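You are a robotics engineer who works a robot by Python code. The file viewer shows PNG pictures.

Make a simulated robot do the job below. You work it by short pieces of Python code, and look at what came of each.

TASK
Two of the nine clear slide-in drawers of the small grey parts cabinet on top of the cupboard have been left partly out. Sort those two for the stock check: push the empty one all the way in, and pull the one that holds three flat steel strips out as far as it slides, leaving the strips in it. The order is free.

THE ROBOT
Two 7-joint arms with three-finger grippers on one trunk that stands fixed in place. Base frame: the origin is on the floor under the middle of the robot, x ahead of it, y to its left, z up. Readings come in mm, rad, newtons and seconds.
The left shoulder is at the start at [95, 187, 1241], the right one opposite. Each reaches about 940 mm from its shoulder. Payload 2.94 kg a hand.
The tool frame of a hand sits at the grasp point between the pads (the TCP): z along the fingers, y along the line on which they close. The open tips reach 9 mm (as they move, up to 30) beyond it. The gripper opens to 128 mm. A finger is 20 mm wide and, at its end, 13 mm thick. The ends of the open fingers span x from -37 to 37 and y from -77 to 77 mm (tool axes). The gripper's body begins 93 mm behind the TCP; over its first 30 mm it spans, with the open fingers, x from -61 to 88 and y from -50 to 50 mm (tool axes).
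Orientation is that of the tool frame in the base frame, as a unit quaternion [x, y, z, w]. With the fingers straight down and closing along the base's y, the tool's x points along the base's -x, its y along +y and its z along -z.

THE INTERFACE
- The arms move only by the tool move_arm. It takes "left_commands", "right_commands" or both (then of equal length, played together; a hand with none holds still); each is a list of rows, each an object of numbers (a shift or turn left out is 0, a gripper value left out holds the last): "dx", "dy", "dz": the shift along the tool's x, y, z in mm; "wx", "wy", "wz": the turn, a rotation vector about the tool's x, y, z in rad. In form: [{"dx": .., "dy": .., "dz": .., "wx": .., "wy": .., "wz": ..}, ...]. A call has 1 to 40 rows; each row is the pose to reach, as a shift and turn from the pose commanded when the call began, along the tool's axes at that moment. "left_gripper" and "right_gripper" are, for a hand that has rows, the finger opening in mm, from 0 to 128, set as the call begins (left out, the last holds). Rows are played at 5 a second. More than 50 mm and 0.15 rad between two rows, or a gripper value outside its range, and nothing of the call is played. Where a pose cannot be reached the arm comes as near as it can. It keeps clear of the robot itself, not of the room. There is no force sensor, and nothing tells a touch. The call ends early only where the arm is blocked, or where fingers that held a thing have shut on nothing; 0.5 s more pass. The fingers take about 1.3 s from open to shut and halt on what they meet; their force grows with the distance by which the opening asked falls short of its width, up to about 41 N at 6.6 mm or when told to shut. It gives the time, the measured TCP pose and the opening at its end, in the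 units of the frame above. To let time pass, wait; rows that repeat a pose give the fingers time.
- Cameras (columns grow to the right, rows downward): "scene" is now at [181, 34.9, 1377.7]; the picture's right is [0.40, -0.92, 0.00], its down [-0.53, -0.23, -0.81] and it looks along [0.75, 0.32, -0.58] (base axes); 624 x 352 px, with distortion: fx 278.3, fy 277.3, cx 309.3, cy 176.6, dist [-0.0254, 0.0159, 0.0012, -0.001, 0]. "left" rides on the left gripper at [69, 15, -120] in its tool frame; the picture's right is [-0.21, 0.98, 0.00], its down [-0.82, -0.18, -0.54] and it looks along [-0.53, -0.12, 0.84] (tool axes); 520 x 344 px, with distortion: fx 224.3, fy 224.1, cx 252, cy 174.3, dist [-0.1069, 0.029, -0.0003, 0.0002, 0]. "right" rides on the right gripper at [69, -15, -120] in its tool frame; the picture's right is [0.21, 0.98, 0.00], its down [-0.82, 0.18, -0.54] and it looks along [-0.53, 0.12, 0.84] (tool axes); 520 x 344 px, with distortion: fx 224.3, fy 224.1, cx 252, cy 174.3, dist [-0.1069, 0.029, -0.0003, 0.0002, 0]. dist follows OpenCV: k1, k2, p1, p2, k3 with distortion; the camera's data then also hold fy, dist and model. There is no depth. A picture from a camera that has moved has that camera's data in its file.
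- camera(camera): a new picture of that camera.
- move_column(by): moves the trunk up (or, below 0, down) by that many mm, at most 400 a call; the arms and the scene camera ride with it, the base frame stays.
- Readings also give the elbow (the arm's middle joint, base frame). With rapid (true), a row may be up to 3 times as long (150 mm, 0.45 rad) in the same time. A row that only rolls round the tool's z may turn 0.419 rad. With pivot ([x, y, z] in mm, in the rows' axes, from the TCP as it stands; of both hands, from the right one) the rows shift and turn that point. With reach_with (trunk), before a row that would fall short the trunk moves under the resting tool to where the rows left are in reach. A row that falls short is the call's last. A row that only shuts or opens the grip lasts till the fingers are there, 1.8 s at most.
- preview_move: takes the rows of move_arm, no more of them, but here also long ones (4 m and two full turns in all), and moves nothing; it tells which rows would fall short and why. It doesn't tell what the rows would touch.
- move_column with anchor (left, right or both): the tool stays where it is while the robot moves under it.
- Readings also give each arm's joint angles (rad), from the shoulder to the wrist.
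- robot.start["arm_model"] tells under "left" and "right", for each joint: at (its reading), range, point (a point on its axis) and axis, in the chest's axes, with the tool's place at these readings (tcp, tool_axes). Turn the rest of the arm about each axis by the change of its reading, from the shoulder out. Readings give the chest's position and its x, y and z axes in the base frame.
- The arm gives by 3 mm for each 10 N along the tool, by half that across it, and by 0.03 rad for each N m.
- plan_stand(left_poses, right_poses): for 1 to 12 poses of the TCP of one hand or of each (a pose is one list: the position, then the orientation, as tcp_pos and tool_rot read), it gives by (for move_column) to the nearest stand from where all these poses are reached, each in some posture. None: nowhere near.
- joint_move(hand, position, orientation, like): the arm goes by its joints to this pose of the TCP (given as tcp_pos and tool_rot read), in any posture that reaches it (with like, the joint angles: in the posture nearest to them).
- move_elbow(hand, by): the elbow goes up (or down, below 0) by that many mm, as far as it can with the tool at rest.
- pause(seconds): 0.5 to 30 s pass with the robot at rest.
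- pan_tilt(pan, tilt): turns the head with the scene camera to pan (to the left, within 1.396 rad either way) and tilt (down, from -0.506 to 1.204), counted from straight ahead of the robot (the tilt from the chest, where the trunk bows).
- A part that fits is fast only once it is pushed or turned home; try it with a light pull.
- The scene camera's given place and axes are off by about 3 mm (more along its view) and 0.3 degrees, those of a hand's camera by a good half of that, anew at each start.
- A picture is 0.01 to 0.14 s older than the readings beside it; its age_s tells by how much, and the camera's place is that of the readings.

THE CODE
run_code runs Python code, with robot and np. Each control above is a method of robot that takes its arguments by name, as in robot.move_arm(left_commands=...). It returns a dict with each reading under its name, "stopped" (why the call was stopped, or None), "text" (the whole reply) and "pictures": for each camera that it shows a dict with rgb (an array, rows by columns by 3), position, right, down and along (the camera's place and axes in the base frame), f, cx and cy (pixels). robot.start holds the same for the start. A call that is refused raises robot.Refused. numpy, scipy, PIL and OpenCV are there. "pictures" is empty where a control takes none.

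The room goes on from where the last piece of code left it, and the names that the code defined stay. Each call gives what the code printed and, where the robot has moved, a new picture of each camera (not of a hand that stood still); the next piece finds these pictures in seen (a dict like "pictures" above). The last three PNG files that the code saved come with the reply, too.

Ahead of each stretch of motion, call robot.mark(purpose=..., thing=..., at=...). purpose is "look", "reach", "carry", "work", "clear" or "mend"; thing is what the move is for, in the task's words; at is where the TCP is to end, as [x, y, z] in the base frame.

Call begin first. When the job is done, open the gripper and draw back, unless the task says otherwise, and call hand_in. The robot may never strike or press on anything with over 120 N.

Request:
begin()

```text
The code runs in /workdir/runs/start0.
time: 0.0
left_tcp_pos: [416.2, 543.1, 1363.4]
left_tool_rot: [-0.001, 1.0, 0.0, 0.0]
left_grip_width: 128.1
left_joint angles: [2.571, 0.635, 1.344, 1.272, 1.072, 2.011, 1.562]
left_elbow: [394.9, 245.6, 1449.8]
right_tcp_pos: [481.6, 83.3, 1336.4]
right_tool_rot: [0.0, 1.0, 0.0, 0.001]
right_grip_width: 128.1
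right_joint angles: [2.473, 0.679, -1.054, 1.389, -1.121, 2.011, -1.703]
right_elbow: [412.4, -206.4, 1419.2]
trunk travel left (down, up): [-429.0, 118.0]
chest position: [50.0, -0.5, 1221.0]
chest axes: [[0.8953, 0.0, -0.4455], [0.0, 1.0, 0.0], [0.4455, 0.0, 0.8953]]
head pan, tilt: [0.408, 0.62]
at 0 s; pictures: scene, right, left
```

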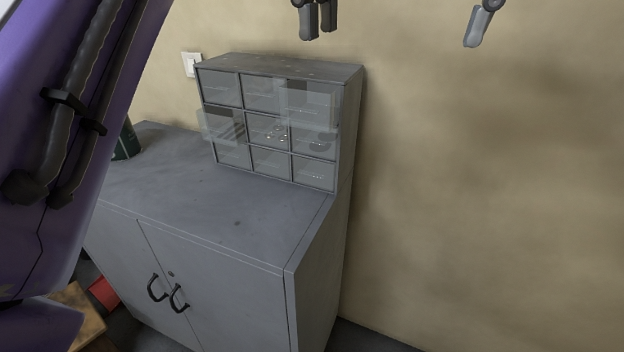

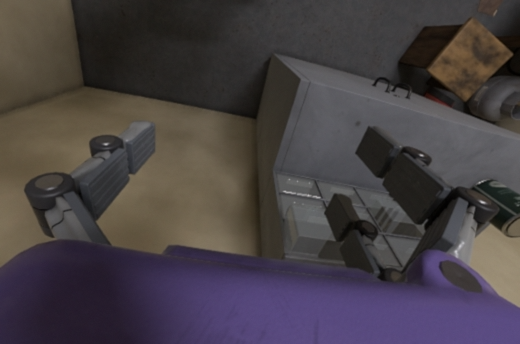

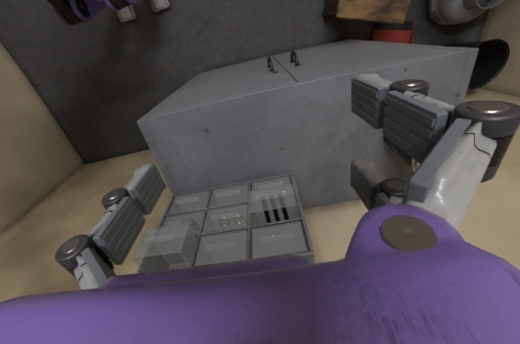

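```python
import numpy as np, cv2
from PIL import Image
print(robot.start.keys())
P0=robot.start['pictures']
for k,p in P0.items():
    print(k,{a:b for a,b in p.items() if a!='rgb'})
print(robot.start['arm_model'])
def crop(p,box,s,name):
    im=Image.fromarray(np.asarray(p['rgb']).astype(np.uint8)).crop(box)
    im=im.resize((im.width*s,im.height*s),Image.BICUBIC); im.save(name)
crop(P0['scene'],(180,40,380,210),6,'a.png')
crop(P0['left'],(120,160,330,290),6,'b.png')
crop(P0['right'],(260,160,440,290),6,'c.png')
```

```text
dict_keys(['stopped', 'text', 'time', 'left_tcp_pos', 'left_tool_rot', 'left_grip_width', 'left_joint angles', 'left_elbow', 'right_tcp_pos', 'right_tool_rot', 'right_grip_width', 'right_joint angles', 'right_elbow', 'trunk travel left (down, up)', 'chest position', 'chest axes', 'head pan, tilt', 'pictures', 'arm_model'])
scene {'position': array([ 181. ,   34.9, 1377.7]), 'right': array([ 0.3977, -0.9175,  0.    ]), 'down': array([-0.5326, -0.2308, -0.8143]), 'along': array([ 0.7472,  0.3238, -0.5804]), 'f': 278.3, 'cx': 309.3, 'cy': 176.6, 'fy': 277.3, 'dist': array([-0.0254,  0.0159,  0.0012, -0.001 ,  0.    ]), 'model': 'radial', 'age_s': 0.02}
right {'position': array([ 410.5,   69.5, 1456. ]), 'right': array([-2.138e-01,  9.769e-01,  4.000e-04]), 'down': array([0.821 , 0.1794, 0.5421]), 'along': array([ 0.5295,  0.1163, -0.8403]), 'f': 224.3, 'cx': 252.0, 'cy': 174.3, 'fy': 224.1, 'dist': array([-0.1069,  0.029 , -0.0003,  0.0002,  0.    ]), 'model': 'radial', 'age_s': 0.03}
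left {'position': array([ 347.7,  558.1, 1484.3]), 'right': array([0.2143, 0.9768, 0.0022]), 'down': array([ 0.8211, -0.1814,  0.5413]), 'along': array([ 0.529 , -0.1142, -0.8408]), 'f': 224.3, 'cx': 252.0, 'cy': 174.3, 'fy': 224.1, 'dist': array([-0.1069,  0.029 , -0.0003,  0.0002,  0.    ]), 'model': 'radial', 'age_s': 0.022}
{'left': {'at': [2.57087, 0.6346, 1.34321, 1.27217, 1.07128, 2.00992, 1.56172], 'range': [[-1.15192, 2.96706], [-0.40143, 2.56563], [-2.56563, 2.56563], [0.03491, 2.51327], [-2.86234, 2.86234], [-2.00713, 2.00713], [-3.00197, 3.00197]], 'point': [[20.0, 125.6, 0.0], [31.7, 186.8, 37.9], [87.4, 195.4, 131.5], [206.1, 244.4, 353.8], [203.5, 335.5, 418.7], [158.6, 542.3, 504.9], [183.1, 542.3, 455.7]], 'axis': [[0.0, -0.9553, -0.2955], [-0.8415, -0.1596, 0.5161], [-0.5103, -0.0788, -0.8564], [-0.7798, -0.3775, 0.4994], [0.1965, -0.905, -0.3774], [-0.8953, -0.0087, -0.4454], [-0.4454, -0.0002, 0.8953]], 'slides': [False, False, False, False, False, False, False], 'tcp': [264.6, 542.4, 291.9], 'tool_axes': [[-0.8953, 0.0004, -0.4454], [0.0002, 1.0, 0.0004], [0.4454, 0.0002, -0.8953]]}, 'right': {'at': [2.47366, 0.67823, -1.05453, 1.38981, -1.11998, 2.00992, -1.70431], 'range': [[-1.15192, 2.96706], [-0.40143, 2.56563], [-2.56563, 2.56563], [0.03491, 2.51327], [-2.86234, 2.86234], [-2.00713, 2.00713], [-3.00197, 3.00197]], 'point': [[20.0, -125.6, 0.0], [33.4, -187.2, 36.8], [96.2, -202.2, 124.8], [237.0, -207.8, 339.4], [247.0, -120.9, 409.2], [228.2, 84.1, 508.5], [252.8, 84.1, 459.3]], 'axis': [[0.0, -0.9553, 0.2955], [0.785, -0.1831, -0.5918], [0.5757, -0.1372, 0.8061], [-0.7956, -0.3214, 0.5135], [-0.082, 0.897, 0.4344], [-0.8869, 0.1332, -0.4424], [0.4464, 0.0001, -0.8948]], 'slides': [False, False, False, False, False, False, False], 'tcp': [334.5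, 84.1, 295.5], 'tool_axes': [[-0.8948, 0.0001, -0.4464], [0.0, 1.0, 0.0002], [0.4464, 0.0001, -0.8948]]}}
at 0 s; pictures: a.png, b.png, c.png
```

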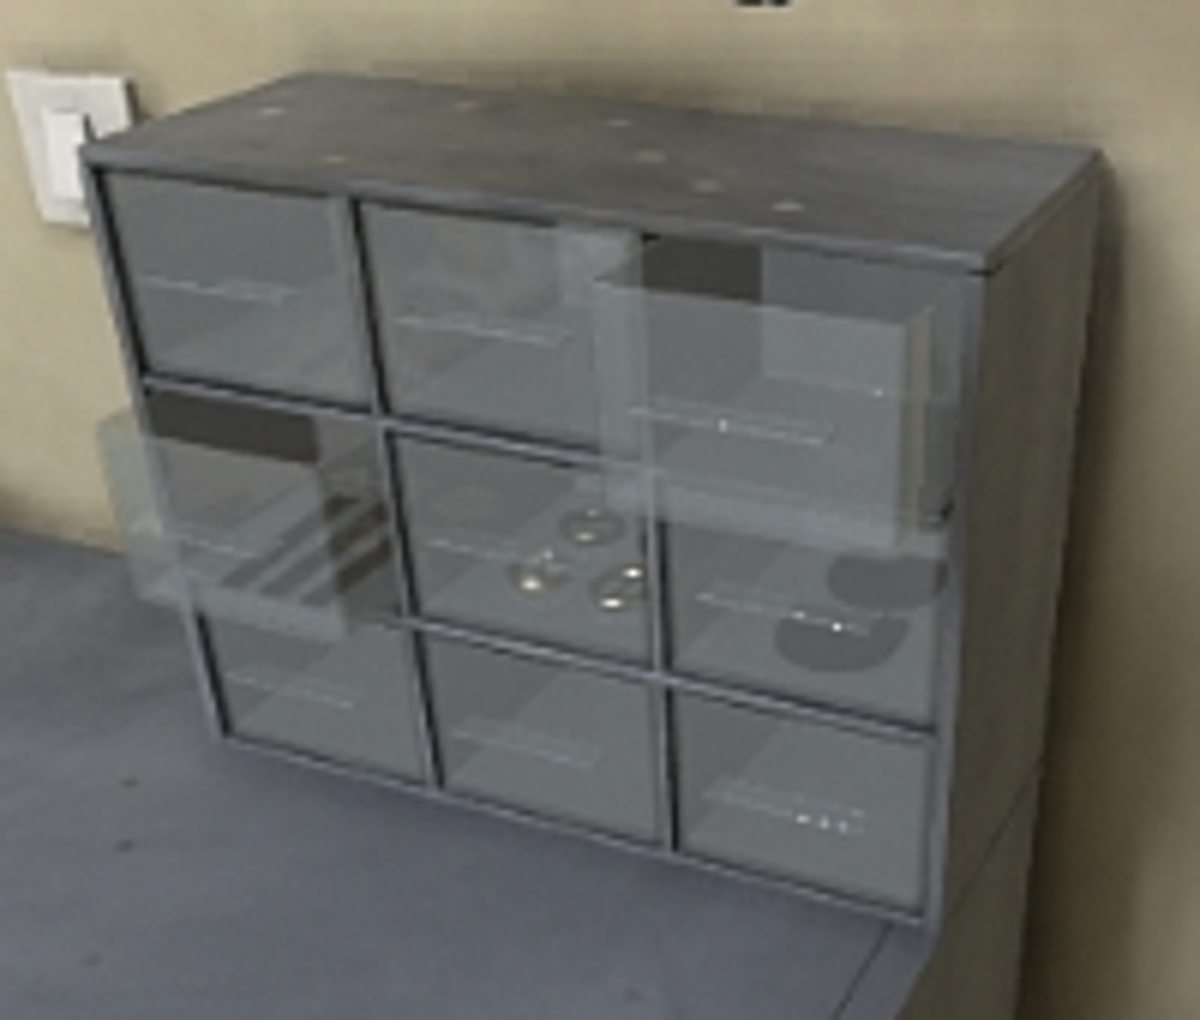

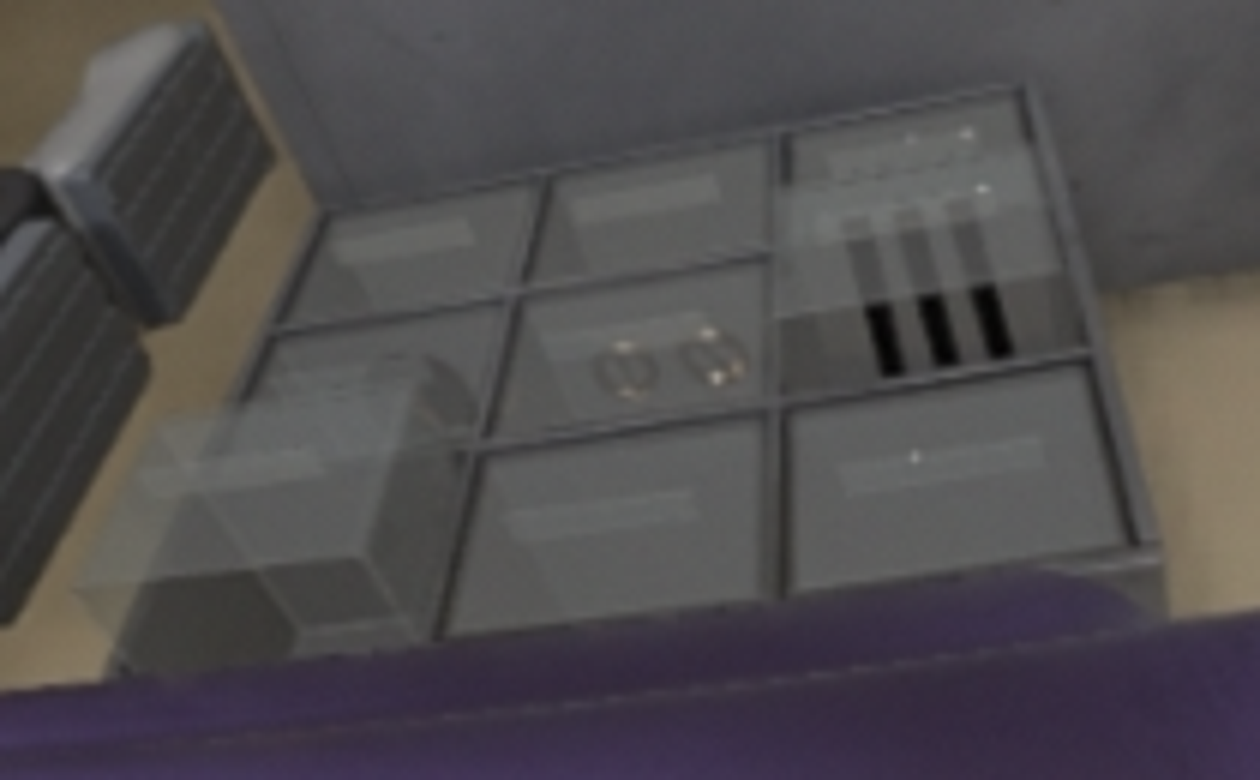

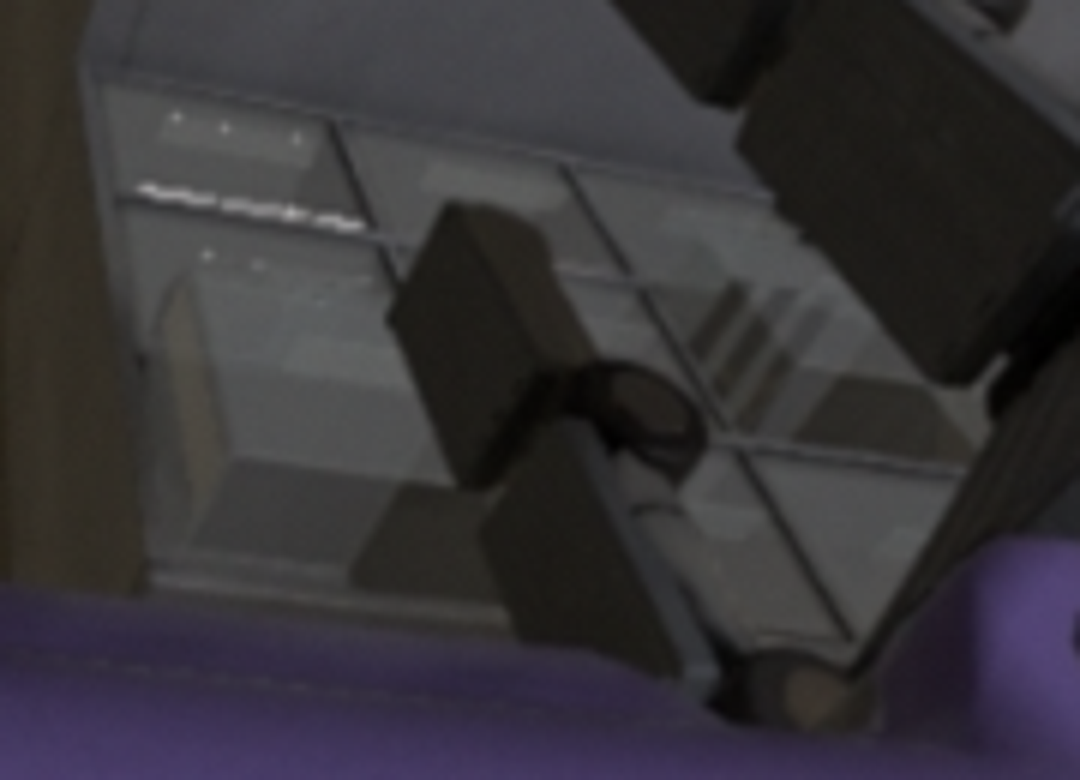

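```python
from scipy.optimize import least_squares
from scipy.spatial.transform import Rotation as Rot
def KD(p): return np.array([[p['f'],0,p['cx']],[0,p['fy'],p['cy']],[0,0,1.]]),np.array(p['dist'],float)
def Rc(p): return np.array([p['right'],p['down'],p['along']],float)
def proj(p,X):
    X=np.atleast_2d(np.array(X,float)); K,D=KD(p)
    Xc=(X-p['position'])@Rc(p).T
    return cv2.projectPoints(Xc,np.zeros(3),np.zeros(3),K,D)[0].reshape(-1,2)
def ray(p,uv):
    K,D=KD(p)
    n=cv2.undistortPointsIter(np.array([[uv]],float),K,D,None,None,(3,100,1e-9)).ravel()
    d=Rc(p).T@np.array([n[0],n[1],1]); return np.array(p['position'],float),d/np.linalg.norm(d)
def tri(obs):
    A=np.zeros((3,3));b=np.zeros(3)
    for p,uv in obs:
        o,d=ray(p,uv);M=np.eye(3)-np.outer(d,d);A+=M;b+=M@o
    X=np.linalg.solve(A,b)
    return X,[np.round(proj(p,X)[0]-uv,1) for p,uv in obs]
def un(pt,off,s): return np.array([(pt[0]+.5)/s-.5+off[0],(pt[1]+.5)/s-.5+off[1]])
S={(0,3):(85,152),(3,3):(990,262),(3,0):(935,935),(0,0):(215,742),(1,2):(381,420),(1,1):(413,622),(2,1):(664,678),(2,2):(652,468),(1,0):(437,793),(2,0):(670,857)}
L={(0,0):(1030,85),(1,0):(778,128),(2,0):(542,172),(3,0):(320,210),(1,1):(775,252),(2,1):(513,294),(1,2):(775,402),(2,2):(475,447),(0,2):(1098,352),(0,3):(1155,553)}
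Rr={(3,0):(90,72),(2,0):(335,115),(1,0):(567,160),(2,1):(380,236),(1,1):(640,282),(1,2):(735,442),(3,3):(145,583)}
obs={}
for D,k,off in((S,'scene',(180,40)),(L,'left',(120,160)),(Rr,'right',(260,160))):
    for g,pt in D.items(): obs.setdefault(g,[]).append((P0[k],un(pt,off,6)))
for g in sorted(obs):
    if len(obs[g])>1:
        X,e=tri(obs[g]);print(g,X.round(1),e)
def gp(q,i,j,d=0):
    u=np.array([np.sin(q[3]),-np.cos(q[3]),0]); n=np.array([-np.cos(q[3]),-np.sin(q[3]),0])
    return q[:3]+u*i*q[4]+np.array([0,0,j*q[5]])+n*d
def res(q): return np.concatenate([proj(p,gp(q,*g))[0]-uv for g in obs for p,uv in obs[g]])
r=least_squares(res,[700,600,950,0,100,80]);q=r.x;print(q,np.abs(r.fun).max(),r.fun.std())
```

```text
(0, 0) [736.9 597.5 905.7] [array([-0.2,  0.2]), array([-0.1,  0.3])]
(0, 3) [ 736.6  596.1 1200.5] [array([-0.7,  1.2]), array([-0.3,  1.7])]
(1, 0) [735.6 463.7 906.7] [array([-1.3,  1.2]), array([-0.6,  0.7]), array([-0.3,  0.9])]
(1, 1) [ 736.8  462.7 1002.9] [array([-0.9,  1.2]), array([-0.7,  0.2]), array([-0.1,  1.4])]
(1, 2) [ 737.2  463.7 1099.7] [array([-0.6,  1.8]), array([-0.7,  0.8]), array([0.6, 1.4])]
(2, 0) [735.6 334.2 906. ] [array([-1.1,  1.1]), array([-0.5,  0.4]), array([-0.3,  1. ])]
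(2, 1) [ 737.8  333.6 1001.2] [array([-1. ,  1.7]), array([-0.8,  0.4]), array([0.1, 1.6])]
(2, 2) [ 739.4  334.9 1100.2] [array([-0.8,  1.3]), array([-0.4,  1.5])]
(3, 0) [736.3 204.5 903.6] [array([-1.8,  0.2]), array([-0.2,  0.4]), array([-1.3,  0.1])]
(3, 3) [ 722.9  193.9 1208.9] [array([-0.5, -0.2]), array([-0.6, -0.1])]
[7.36582686e+02 5.96137083e+02 9.03935344e+02 3.01651920e-03
 1.31532564e+02 9.85005156e+01] 2.3887973344688476 1.0491833138259268
at 0 s; pictures: none, as the robot has not moved
```

```python
def T(s=None,l=None,r=None):
    o=[]
    if s:o.append((P0['scene'],un(s,(180,40),6)))
    if l:o.append((P0['left'],un(l,(120,160),6)))
    if r:o.append((P0['right'],un(r,(260,160),6)))
    X,e=tri(o);return X.round(1),e
print('TR tl',T((597,280),(362,553)))
print('TR tr',T((905,323),(75,590),(232,458)))
print('TR br',T((897,548),(160,420),(190,275)))
print('ML tl',T((98,425),(1058,275)))
print('ML tr',T((322,468),(778,318)))
print('ML br',T((345,640),(780,188)))
print('ML bl',T((135,595),(1020,150)))
print('TM handle l',T((398,322),(505,515)), T((398,322),(510,540)))
print('TM handle r',T((560,340),(693,492)), T((560,340),(697,515)))
# averaged pictures
def avg(cam,n=8):
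    ps=[robot.camera(camera=cam)['pictures'][cam] for _ in range(n)]
    p=dict(ps[-1]);p['rgb']=np.mean([np.asarray(x['rgb'],float) for x in ps],0);return p
def crop2(p,box,s,name,lo=None,hi=None,pts=None):
    a=np.asarray(p['rgb'],np.float32)[box[1]:box[3],box[0]:box[2]]
    if lo is None: lo,hi=np.percentile(a,[1,99.5])
    a=cv2.resize(a,None,fx=s,fy=s,interpolation=cv2.INTER_CUBIC)
    a=np.ascontiguousarray(np.clip((a-lo)/(hi-lo)*255,0,255).astype(np.uint8))
    if pts is not None:
        for uv in proj(p,pts):
            c=((uv-box[:2]+.5)*s-.5).round().astype(int);cv2.circle(a,(int(c[0]),int(c[1])),3,(255,0,0),-1)
    Image.fromarray(a).save(name)
A0={k:avg(k) for k in('scene','left')}
crop2(A0['scene'],(188,90,268,170),12,'a.png')
crop2(A0['scene'],(260,65,355,145),12,'b.png')
crop2(A0['left'],(235,168,320,260),11,'c.png')
```

```text
TR tl (array([ 692.2,  328.1, 1190.7]), [array([-0.9,  1.8]), array([-0.7,  2.1])])
TR tr (array([ 690. ,  213.2, 1190.5]), [array([-1.4,  2.4]), array([-1.2,  0.9]), array([-0.3,  1.9])])
TR br (array([ 690.5,  213.2, 1107.7]), [array([-1.6,  2.6]), array([-1.2,  1.4]), array([-0.1,  1.4])])
ML tl (array([ 697.8,  584.3, 1096.6]), [array([-0.4,  0.5]), array([-0.1,  0.8])])
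ML tr (array([ 704.2,  473.2, 1090.6]), [array([-1. ,  1.3]), array([-0.4,  1.8])])
ML br (array([ 701.1,  474.1, 1009.4]), [array([-1. ,  1.2]), array([-0.3,  1.6])])
ML bl (array([ 694. ,  581.8, 1016.5]), [array([-0.1,  0.1]), array([-0. ,  0.2])])
TM handle l (array([ 671.2,  391. , 1185.2]), [array([ 1.8, -3.4]), array([ 0.9, -4.1])]) (array([ 676.1,  392.1, 1187. ]), [array([ 2.5, -5. ]), array([ 1.3, -6. ])])
TM handle r (array([ 788.6,  413.1, 1114.7]), [array([-3.8,  5.8]), array([-2.,  7.])]) (array([ 796.2,  414.4, 1115.7]), [array([-2.7,  4.4]), array([-1.5,  5.3])])
at 0 s; pictures: a.png, b.png, c.png
```

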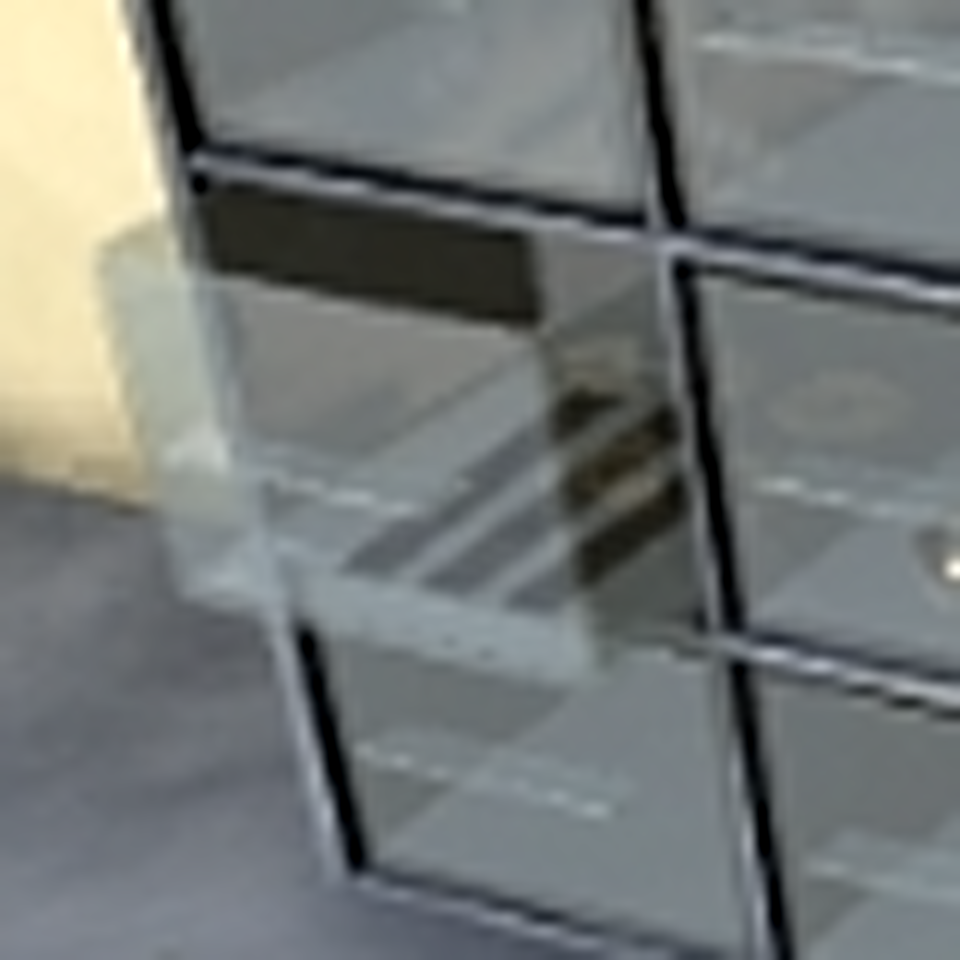

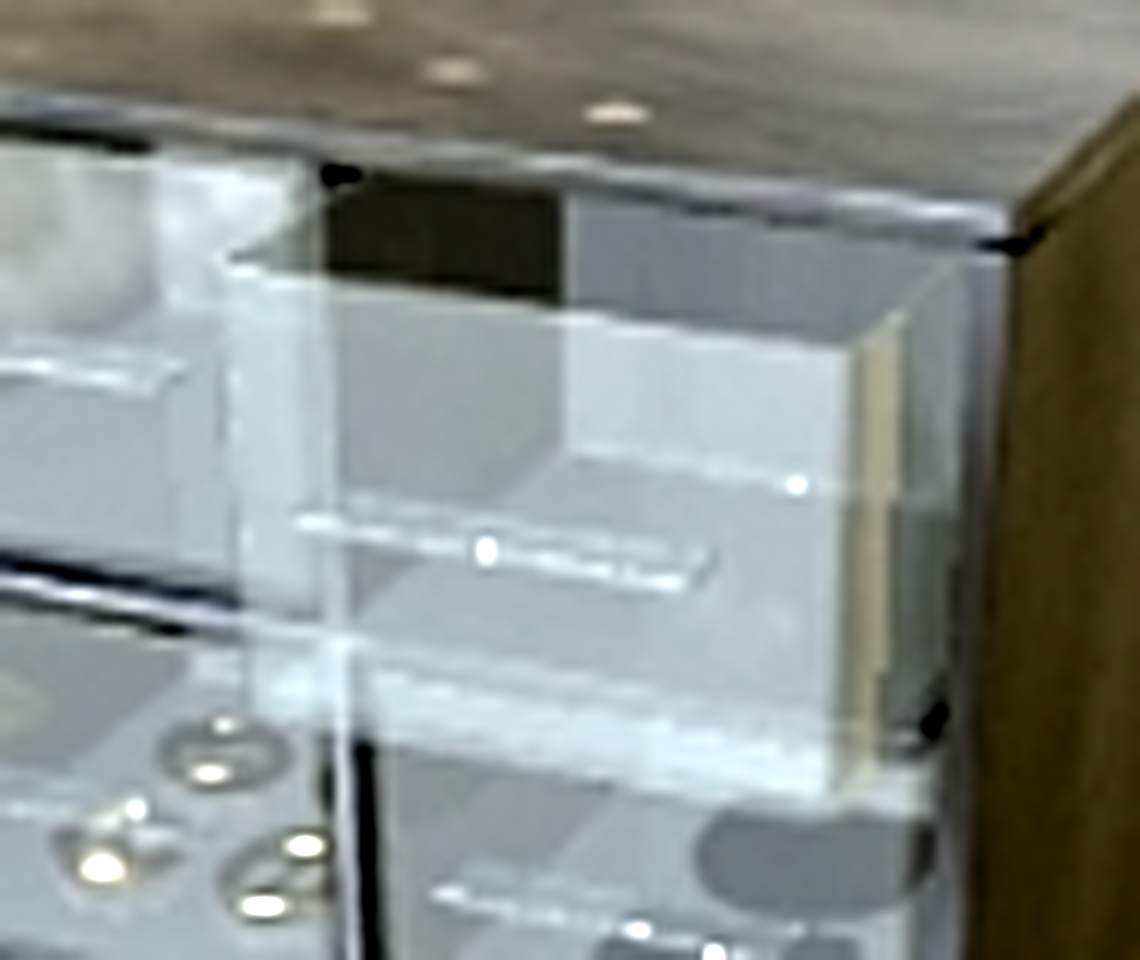

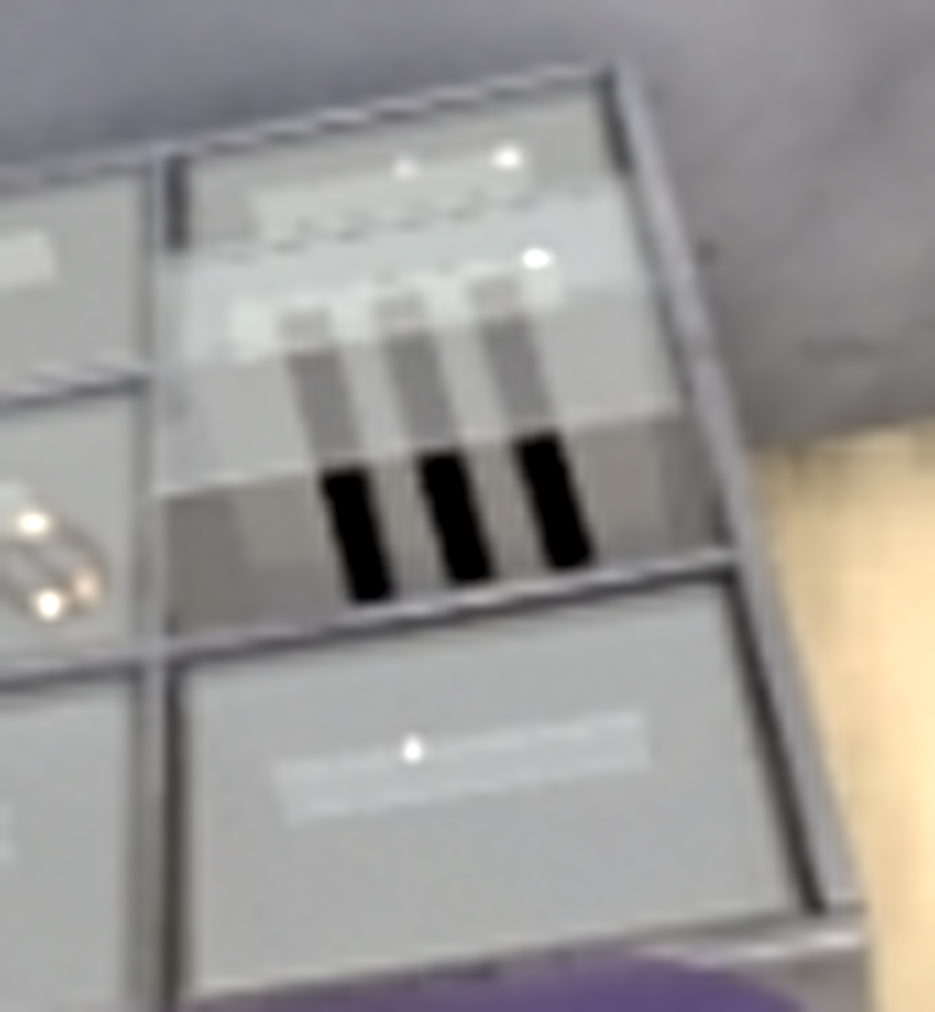

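```python
sc,lf=P0['scene'],P0['left']
def T2(a,b): 
    X,e=tri([(sc,a),(lf,b)]);return X.round(1),e
a6=lambda p:un(p,(180,40),6); b6=lambda p:un(p,(120,160),6); c11=lambda p:un(p,(235,168),11)
a12=lambda p:un(p,(188,90),12); b12=lambda p:un(p,(260,65),12)
print('TM fl',T2(a6((398,322)),b6((693,492))));print('TM fr',T2(a6((556,340)),b6((505,515))));print('TM br',T2(a6((572,330)),b6((510,540))))
print('TL fl',T2(a6((140,282)),c11((640,715))));print('TL fr',T2(a6((280,300)),c11((275,768))))
print('ML fl',T2(a12((165,458)),c11((553,253))));print('ML fr',T2(a12((410,512)),c11((232,308))))
print('TR fl',T2(b12((295,520)),b6((320,447))));print('TR fr',T2(b12((685,585)),b6((140,474))))
def hit(p,uv,ax,v):
    o,d=ray(p,uv);return o+d*(v-o[ax])/d[ax]
for pt in((85,148),(990,256),(303,72),(1102,150)): print(hit(sc,a6(pt),2,1203).round(1))
for pt in((290,270),(100,200)): print('cupboard',hit(sc,pt,2,902).round(1))
st=robot.start
def rows_to(p0,R0,poses):
    out=[]
    for p,R in poses:
        d=R0.inv().apply(np.array(p,float)-p0);w=(R0.inv()*R).as_rotvec()
        out.append(dict(zip(('dx','dy','dz','wx','wy','wz'),map(float,np.r_[d,w]))))
    return out
RA=Rot.from_matrix(np.array([[0,1,0],[0,0,1],[1,0,0]]).T)
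RB=Rot.from_matrix(np.array([[0,-1,0],[0,0,-1],[1,0,0]]).T)
def line(p0,R0,p1,R1,n):
    w=(R0.inv()*R1).as_rotvec();p0=np.array(p0,float);p1=np.array(p1,float)
    return [(p0+(p1-p0)*s,R0*Rot.from_rotvec(w*s)) for s in np.arange(1,n+1)/n]
pL=np.array(st['left_tcp_pos']);RL=Rot.from_quat(st['left_tool_rot'])
for nm,R in(('A',RA),('B',RB)):
    ps=line(pL,RL,[610,270,1147],R,18)+[([712,270,1147],R),([610,270,1147],R),([600,528,1050],R),([672,528,1050],R),([580,528,1050],R),([520,528,1050],R)]
    print(nm,robot.preview_move(left_commands=rows_to(pL,RL,ps))['text'])
    print(robot.plan_stand(left_poses=[list(map(float,p))+list(map(float,R.as_quat())) for p,_ in ps[17:]])['text'])
```

```text
TM fl (array([ 723.9,  437.4, 1153. ]), [array([-0.5,  0.8]), array([-0.3,  1.1])])
TM fr (array([ 721.9,  364.4, 1155. ]), [array([-0.8,  1.4]), array([-0.5,  1.7])])
TM br (array([ 733.1,  362.9, 1156.5]), [array([-0.6,  1. ]), array([-0.4,  1.2])])
TL fl (array([ 721.3,  565.6, 1154.5]), [array([-0.5,  0.7]), array([-0.2,  1.1])])
TL fr (array([ 720.9,  493. , 1155.1]), [array([-0.7,  1.1]), array([-0.3,  1.5])])
ML fl (array([ 682.6,  565.6, 1056.1]), [array([-0.7,  0.8]), array([-0.2,  1.2])])
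ML fr (array([ 679. ,  494.9, 1059. ]), [array([-0.5,  0.6]), array([-0.2,  0.8])])
TR fl (array([ 674.7,  308.8, 1152.9]), [array([-0.8,  1.4]), array([-0.5,  1.6])])
TR fr (array([ 674.6,  234.3, 1153.4]), [array([-0.7,  1.3]), array([-0.5,  1.3])])
[ 743.9  599.8 1203. ]
[ 747.8  200.2 1203. ]
[ 907.1  608.3 1203. ]
[ 910.7  202.  1203. ]
cupboard [481.4 207.1 902. ]
cupboard [475.  767.2 902. ]
A left hand would fall short: row 8, 9, 10, 11, 12, 13, 14, 15, 16, 17, 18, 19, 20, 21, 22, 23, 24 (row 8: the arm would meet the robot's body; short by 20.0 mm and 0.105 rad; another posture of the arm reaches the last pose; with reach_with the robot looks for a place from which the rows are in reach)
by: 0.0
B left hand would fall short: row 17, 18, 19, 20, 21, 22, 23, 24 (row 17: the arm would meet the other arm; short by 22.0 mm and 0.122 rad; another posture of the arm reaches the last pose; with reach_with the robot looks for a place from which the rows are in reach)
by: 0.0
at 0 s; pictures: scene
```

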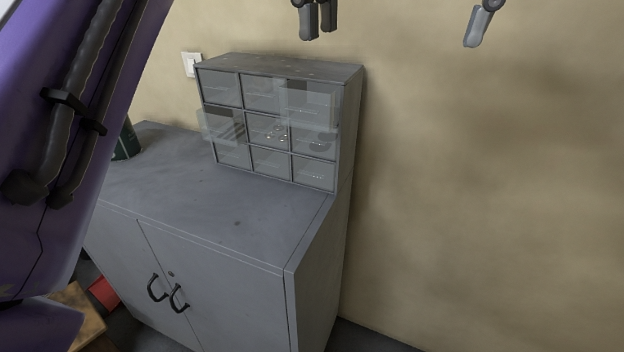

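```python
AM=st['arm_model']
def fk(h,qj,rd=st):
    m=AM[h];C=np.array(rd['chest axes']).T;c=np.array(rd['chest position'])
    R=np.eye(3);t=np.zeros(3);pts=[]
    for i in range(7):
        p=np.array(m['point'][i]);a=np.array(m['axis'][i]);a=a/np.linalg.norm(a)
        pts.append(c+C@(R@p+t))
        Ri=Rot.from_rotvec(a*(qj[i]-m['at'][i])).as_matrix()
        t=R@(p-Ri@p)+t;R=R@Ri
    return c+C@(R@np.array(m['tcp'])+t),Rot.from_matrix(C@R@np.array(m['tool_axes']).T),np.array(pts)
for h in('left','right'):
    p,R,pts=fk(h,AM[h]['at']);print(p.round(1),R.as_quat().round(3),pts.round(0).tolist())
def ik(h,p,R,q0,rd=st,w=1e-2):
    lo,hi=np.array(AM[h]['range']).T
    def f(qj):
        a,b,_=fk(h,qj,rd);return np.r_[a-p,200*(R.inv()*b).as_rotvec(),w*(qj-q0)]
    r=least_squares(f,np.clip(q0,lo+1e-4,hi-1e-4),bounds=(lo,hi));return r.x,np.linalg.norm(r.fun[:6])
pR=np.array(st['right_tcp_pos']);RR=Rot.from_quat(st['right_tool_rot'])
for nm,R in(('A',RA),('B',RB)):
    ps=line(pL,RL,[600,530,1055],R,18)+[([x,530,1055],R) for x in(640,672,620,570,520)]
    print('left',nm,robot.preview_move(left_commands=rows_to(pL,RL,ps))['text'])
    ps=line(pR,RR,[600,270,1151],R,18)+[([x,270,1151],R) for x in(640,680,715,600)]
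    print('right',nm,robot.preview_move(right_commands=rows_to(pR,RR,ps))['text'])
rng=np.random.default_rng(0)
for h,p in(('left',[600,530,1055]),('right',[600,270,1151])):
  for nm,R in(('A',RA),('B',RB)):
    lo,hi=np.array(AM[h]['range']).T;sol=[]
    for k in range(14):
        qq,e=ik(h,np.array(p),R,np.array(AM[h]['at']) if k==0 else rng.uniform(lo,hi))
        if e<1: sol.append((k,qq,fk(h,qq)[2][3]))
    print(h,nm)
    for k,qq,e in sorted(sol,key=lambda s:-s[2][2]):print('  ',k,qq.round(2),e.round(0))
```

```text
[ 416.9  541.9 1364.5] [ 0.  1.  0. -0.] [[68.0, 125.0, 1212.0], [95.0, 186.0, 1241.0], [187.0, 195.0, 1300.0], [392.0, 244.0, 1446.0], [419.0, 335.0, 1505.0], [417.0, 542.0, 1602.0], [417.0, 542.0, 1547.0]]
[ 481.1   83.6 1336.5] [0.    1.    0.    0.001] [[68.0, -126.0, 1212.0], [96.0, -188.0, 1239.0], [192.0, -203.0, 1290.0], [413.0, -208.0, 1419.0], [453.0, -121.0, 1477.0], [481.0, 84.0, 1575.0], [481.0, 84.0, 1520.0]]
left A left hand would fall short: row 16 (row 16: the arm would meet the robot's body; short by 6.0 mm and 0.035 rad; another posture of the arm reaches the last pose; with reach_with the robot looks for a place from which the rows are in reach)
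right A every row is in reach
left B every row is in reach
right B right hand would fall short: row 5, 6, 7, 8, 9, 10, 11, 12, 13, 14, 15, 16, 17, 18, 19, 20, 21, 22 (row 5: the arm would meet the other arm; short by 18.0 mm and 0.122 rad; another posture of the arm reaches the last pose; with reach_with the robot looks for a place from which the rows are in reach)
left A
   11 [ 0.68  1.95 -1.05  1.89 -1.15 -0.9   1.41] [ 144.  542. 1312.]
   12 [ 1.37  1.95 -1.74  1.89 -1.2  -0.89  1.4 ] [ 141.  544. 1309.]
   0 [ 2.13  0.68  2.48  1.87  2.86  1.92 -0.76] [ 448.  288. 1273.]
   2 [ 1.77  0.33  2.13  1.89 -2.86  1.92 -0.18] [ 448.  211. 1121.]
   3 [ 1.5   0.2   1.86  1.89  0.57 -1.78 -3.  ] [ 405.  197. 1025.]
   4 [ 0.09  0.95  0.48  1.86 -2.09  0.18  1.53] [  29.  501. 1012.]
   13 [ 0.11  0.91  0.51  1.86 -2.01  0.22  1.42] [  31.  493. 1000.]
   10 [ 0.4   0.53  0.78  1.88  1.2  -0.7  -2.17] [ 98. 389. 900.]
   6 [ 0.41  0.52  0.79  1.88 -1.94  0.71  0.97] [ 99. 388. 898.]
   5 [ 0.53  0.41  0.9   1.88 -1.99  0.87  0.87] [136. 348. 882.]
left B
   0 [2.22 0.8  2.57 1.87 2.71 1.86 2.23] [ 431.  318. 1308.]
   4 [2.22 0.8  2.57 1.87 2.71 1.86 2.23] [ 431.  318. 1308.]
   6 [ 2.1   1.96 -2.45  1.87  1.9   0.86  1.39] [ 135.  545. 1304.]
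   1 [2.13 0.68 2.48 1.87 2.86 1.92 2.38] [ 448.  288. 1274.]
   9 [ 1.74  0.31  2.1   1.89  0.32 -1.91 -0.14] [ 444.  208. 1110.]
   7 [-0.05  1.19  0.36  1.85  2.22  0.14  0.57] [  27.  540. 1091.]
   5 [-0.03  1.15  0.38  1.85  2.46  0.1   0.29] [  25.  535. 1077.]
   12 [-0.    1.11  0.4   1.85 -0.27 -0.08  2.99] [  25.  529. 1064.]
   11 [ 1.03  0.17  1.4   1.89  0.91 -1.42  0.53] [292. 233. 911.]
   8 [ 0.46  0.47  0.84  1.88 -1.96  0.78 -2.21] [115. 370. 890.]
   10 [ 0.5   0.44  0.88  1.88  1.17 -0.83  0.9 ] [127. 357. 885.]
right A
   13 [ 2.97 -0.21 -2.33  1.57  1.1  -1.3  -2.08] [ 258.   90. 1417.]
   2 [ 2.26  0.13 -1.67  1.59 -2.86  1.85  0.42] [ 427.  -36. 1277.]
   0 [ 2.26  0.13 -1.67  1.59 -2.86  1.85  0.42] [ 427.  -36. 1277.]
   12 [ 2.15  0.14 -1.57  1.59  0.14 -1.88 -2.84] [ 434.  -46. 1243.]
   9 [ 1.84  0.09 -1.28  1.58  2.86  1.85 -0.07] [ 427.  -61. 1135.]
   11 [ 1.78  0.07 -1.22  1.58 -0.35 -1.83  3.  ] [ 421.  -60. 1116.]
   7 [ 1.67  0.02 -1.12  1.58 -0.5  -1.78  2.88] [ 404.  -57. 1078.]
   5 [ 1.14 -0.4  -0.64  1.56 -1.14 -1.26  2.41] [246.  17. 960.]
   1 [ 1.14 -0.4  -0.64  1.56 -1.14 -1.26  2.41] [246.  17. 960.]
right B
   6 [ 2.74 -0.04 -2.13  1.58  0.86 -1.54  0.9 ] [ 332.   43. 1399.]
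   0 [ 2.68 -0.01 -2.07  1.58 -2.35  1.6  -2.3 ] [ 349.   30. 1388.]
   2 [ 2.67  0.   -2.06  1.58 -2.36  1.61 -2.31] [ 353.   28. 1386.]
   3 [ 2.65  0.01 -2.04  1.58 -2.38  1.62 -2.32] [ 357.   24. 1382.]
   11 [ 2.07  0.14 -1.49  1.59  0.03 -1.89  0.2 ] [ 437.  -53. 1216.]
   13 [ 1.79  0.07 -1.23  1.58 -0.34 -1.84 -0.13] [ 422.  -60. 1118.]
   4 [ 1.32 -0.22 -0.8   1.57  2.22  1.48  2.54] [314. -19. 984.]
   12 [ 1.28 -0.26 -0.76  1.57 -0.98 -1.44 -0.63] [299. -12. 976.]
   5 [ 1.14 -0.4  -0.64  1.56  2.    1.26  2.41] [246.  17. 960.]
   8 [ 1.14 -0.4  -0.64  1.56 -1.14 -1.26 -0.73] [246.  17. 960.]
at 0 s; pictures: scene
```

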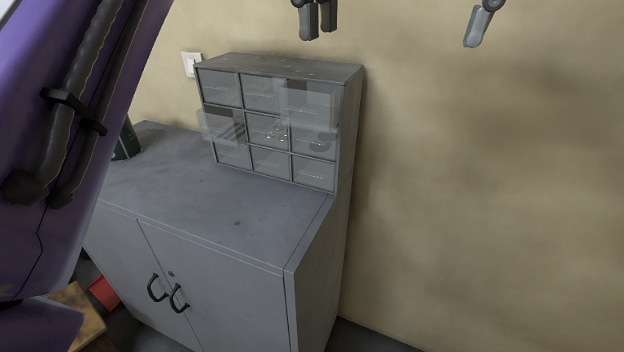

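```python
q0=np.array(AM['left']['at'])
def sim(h,qa,qb,show=False):
    pa=fk(h,qa)[0];pb=fk(h,qb)[0];u=(pb-pa)/np.linalg.norm(pb-pa);dev=[];P=[]
    for s in np.linspace(0,1,21):
        p,R,pts=fk(h,qa+(qb-qa)*s);t=np.clip((p-pa)@u,0,np.linalg.norm(pb-pa));dev.append(np.linalg.norm(p-pa-u*t));P.append(p)
        if show and round(s*20)%2==0: print('    ',round(s,2),p.round(0),'wrist',pts[5].round(0),'elbow',pts[3].round(0))
    P=np.array(P);return round(max(dev)),P.max(0).round(0),P.min(0).round(0)
cands={}
for tn,tp in(('TR',[590,270,1151]),('ML',[590,530,1055])):
  for nm,R,seed in(('A1',RA,[0.4,0.53,0.78,1.88,1.2,-0.7,-2.17]),('A2',RA,[0.41,0.52,0.79,1.88,-1.94,0.71,0.97]),('A3',RA,[0.68,1.95,-1.05,1.89,-1.15,-0.9,1.41]),('B1',RB,[0.5,0.44,0.88,1.88,1.17,-0.83,0.9]),('B2',RB,[0,1.15,0.38,1.85,2.2,0.3,0.5]),('B3',RB,[2.1,1.96,-2.45,1.87,1.9,.86,1.39]),('B4',RB,[1.03,.17,1.4,1.89,.91,-1.42,.53])):
    qq,e=ik('left',np.array(tp),R,np.array(seed),w=.5);cands[tn,nm]=qq
    print(tn,nm,qq.round(2),round(e,1),'elbow',fk('left',qq)[2][3].round(0),sim('left',q0,qq))
```

```text
TR A1 [ 0.72  0.04  0.5   2.49  0.31 -1.17 -1.79] 0.0 elbow [194. 195. 862.] (203, array([ 614.,  651., 1550.]), array([ 314.,  270., 1151.]))
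TR A2 [ 0.72  0.03  0.5   2.49 -2.83  1.17  1.34] 0.0 elbow [195. 192. 863.] (325, array([ 618.,  544., 1505.]), array([ 235.,  153., 1151.]))
TR A3 [ 1.09  1.76 -0.94  2.5  -0.32 -1.16  0.38] 0.0 elbow [ 190.  542. 1269.] (562, array([ 631.,  651., 1772.]), array([  35.,   87., 1151.]))
TR B1 [ 0.77 -0.05  0.56  2.49  0.33 -1.21  1.24] 0.0 elbow [205. 162. 867.] (194, array([ 614.,  649., 1538.]), array([ 327.,  270., 1151.]))
TR B2 [ 0.74  1.68 -0.52  2.49  2.86  1.12  0.26] 0.0 elbow [ 180.  548. 1234.] (311, array([ 610.,  687., 1655.]), array([ 211.,  270., 1151.]))
TR B3 [ 2.39  1.74 -2.39  2.5   2.7   1.24  0.59] 0.0 elbow [ 216.  519. 1334.] (561, array([ 617.,  613., 1795.]), array([  96.,  137., 1151.]))
TR B4 [ 1.14 -0.4   0.98  2.51  0.37 -1.39  0.73] 0.0 elbow [262.  21. 942.] (157, array([ 615.,  642., 1478.]), array([ 379.,  270., 1151.]))
ML A1 [ 0.38  0.52  0.79  1.9   1.22 -0.7  -2.17] 0.0 elbow [ 89. 388. 899.] (216, array([ 611.,  749., 1427.]), array([ 352.,  530., 1055.]))
ML A2 [ 0.39  0.51  0.8   1.9  -1.93  0.71  0.97] 0.0 elbow [ 91. 386. 897.] (188, array([ 621.,  574., 1498.]), array([ 244.,  417., 1055.]))
ML A3 [ 0.67  1.97 -1.07  1.91 -1.16 -0.93  1.42] 0.0 elbow [ 142.  540. 1319.] (481, array([ 748.,  642., 1776.]), array([  97.,  252., 1055.]))
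ML B1 [ 0.48  0.43  0.89  1.9   1.18 -0.84  0.9 ] 0.0 elbow [119. 357. 884.] (212, array([ 612.,  750., 1415.]), array([ 367.,  530., 1055.]))
ML B2 [-0.08  1.17  0.39  1.87  2.23  0.13  0.54] 0.0 elbow [  16.  538. 1089.] (270, array([ 614.,  779., 1480.]), array([ 293.,  530., 1055.]))
ML B3 [ 2.1   1.99 -2.45  1.89  1.88  0.85  1.39] 0.0 elbow [ 124.  546. 1303.] (534, array([ 679.,  627., 1805.]), array([  97.,  243., 1055.]))
ML B4 [ 1.02  0.17  1.41  1.92  0.92 -1.43  0.53] 0.0 elbow [287. 233. 908.] (218, array([ 618.,  756., 1376.]), array([ 409.,  530., 1055.]))
at 0 s; pictures: none, as the robot has not moved
```

```python
def prof(n,r=3):
    v=np.minimum(np.minimum(np.arange(1,n+1),np.arange(n,0,-1)),r).astype(float);return np.cumsum(v)/v.sum()
def sline(p0,R0,p1,R1,n,r=3):
    w=(R0.inv()*R1).as_rotvec();p0=np.array(p0,float);p1=np.array(p1,float)
    return [(p0+(p1-p0)*s,R0*Rot.from_rotvec(w*s)) for s in prof(n,r)]
tgt=[615,270,1151]
rows=rows_to(pR,RR,sline(pR,RR,tgt,RA,17))
pv=robot.preview_move(right_commands=rows+rows_to(pR,RR,[([660,270,1151],RA),([720,270,1151],RA)]));print(pv['text'],pv.keys())
if 'every row' in pv['text']:
    robot.mark(purpose='reach',thing='the empty drawer',at=tgt)
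    rd=robot.move_arm(right_commands=rows,right_gripper=24);print(rd['text'])
```

```text
every row is in reach dict_keys(['stopped', 'text', 'every row is in reach', 'pictures'])
time: 3.6
left_tcp_pos: [415.4, 540.2, 1365.5]
left_tool_rot: [-0.001, 1.0, 0.001, 0.0]
left_grip_width: 128.1
left_joint angles: [2.569, 0.634, 1.344, 1.274, 1.072, 2.009, 1.56]
left_elbow: [394.9, 245.6, 1449.8]
right_tcp_pos: [599.3, 246.1, 1172.5]
right_tool_rot: [0.459, 0.608, 0.458, 0.458]
right_grip_width: 23.8
right_joint angles: [2.37, 0.325, -1.665, 1.796, -2.674, 1.663, 0.298]
right_elbow: [435.5, -87.6, 1339.0]
right joints allow a turn about the tool's z of: [2.793, 0.0]
trunk travel left (down, up): [-429.0, 118.0]
chest position: [49.0, -1.7, 1221.5]
chest axes: [[0.8954, 0.0006, -0.4452], [0.0, 1.0, 0.0012], [0.4452, -0.0011, 0.8954]]
head pan, tilt: [0.408, 0.62]
stopped in row 16 (right hand): the arm was blocked (arm near the robot's body); the commanded pose is now the measured one
at 4 s; pictures: scene, right
```

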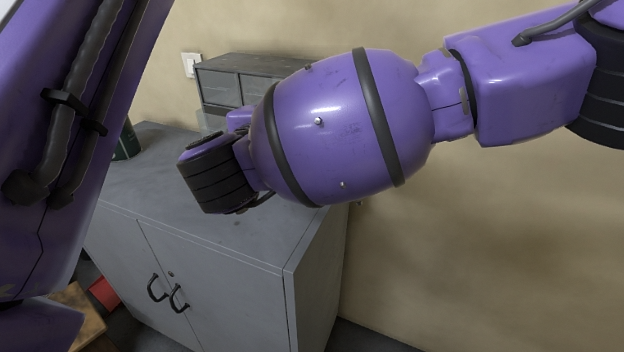

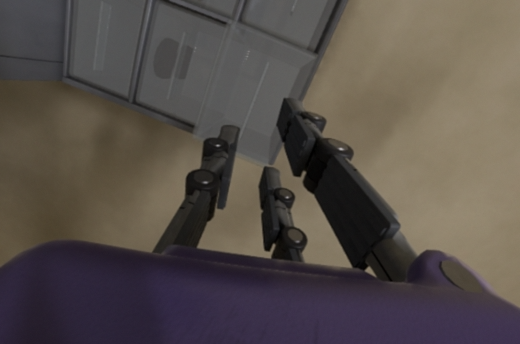

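```python
A1={k:avg(k,6) for k in('right','left')}
crop2(A1['right'],(130,0,360,200),5,'a.png')
crop2(A1['left'],(0,0,520,344),2,'b.png')
p1=np.array(rd['right_tcp_pos']);R1=Rot.from_quat(rd['right_tool_rot']);print(R1.as_matrix().T.round(3))
print(fk('right',rd['right_joint angles'],rd)[2].round(0))
print(fk('left',rd['left_joint angles'],rd)[2].round(0))
face=[[690,y,z] for y in(212,329) for z in(1107,1191)]+[[x,y,1152] for x in(675,690) for y in(234,308)]+[gp(q,i,j) for i in range(4) for j in range(4)]
crop2(A1['right'],(50,0,360,200),4,'c.png',pts=face)
```

```text
[[-0.159  0.978 -0.137]
 [ 0.139  0.159  0.977]
 [ 0.977  0.137 -0.161]]
[[  67. -127. 1212.]
 [  96. -189. 1237.]
 [ 198. -169. 1271.]
 [ 433.  -92. 1339.]
 [ 431.   14. 1303.]
 [ 366.  213. 1211.]
 [ 420.  221. 1203.]]
[[  67.  124. 1213.]
 [  94.  185. 1242.]
 [ 186.  194. 1300.]
 [ 391.  242. 1446.]
 [ 418.  333. 1506.]
 [ 416.  540. 1603.]
 [ 416.  540. 1548.]]
at 4 s; pictures: a.png, b.png, c.png
```

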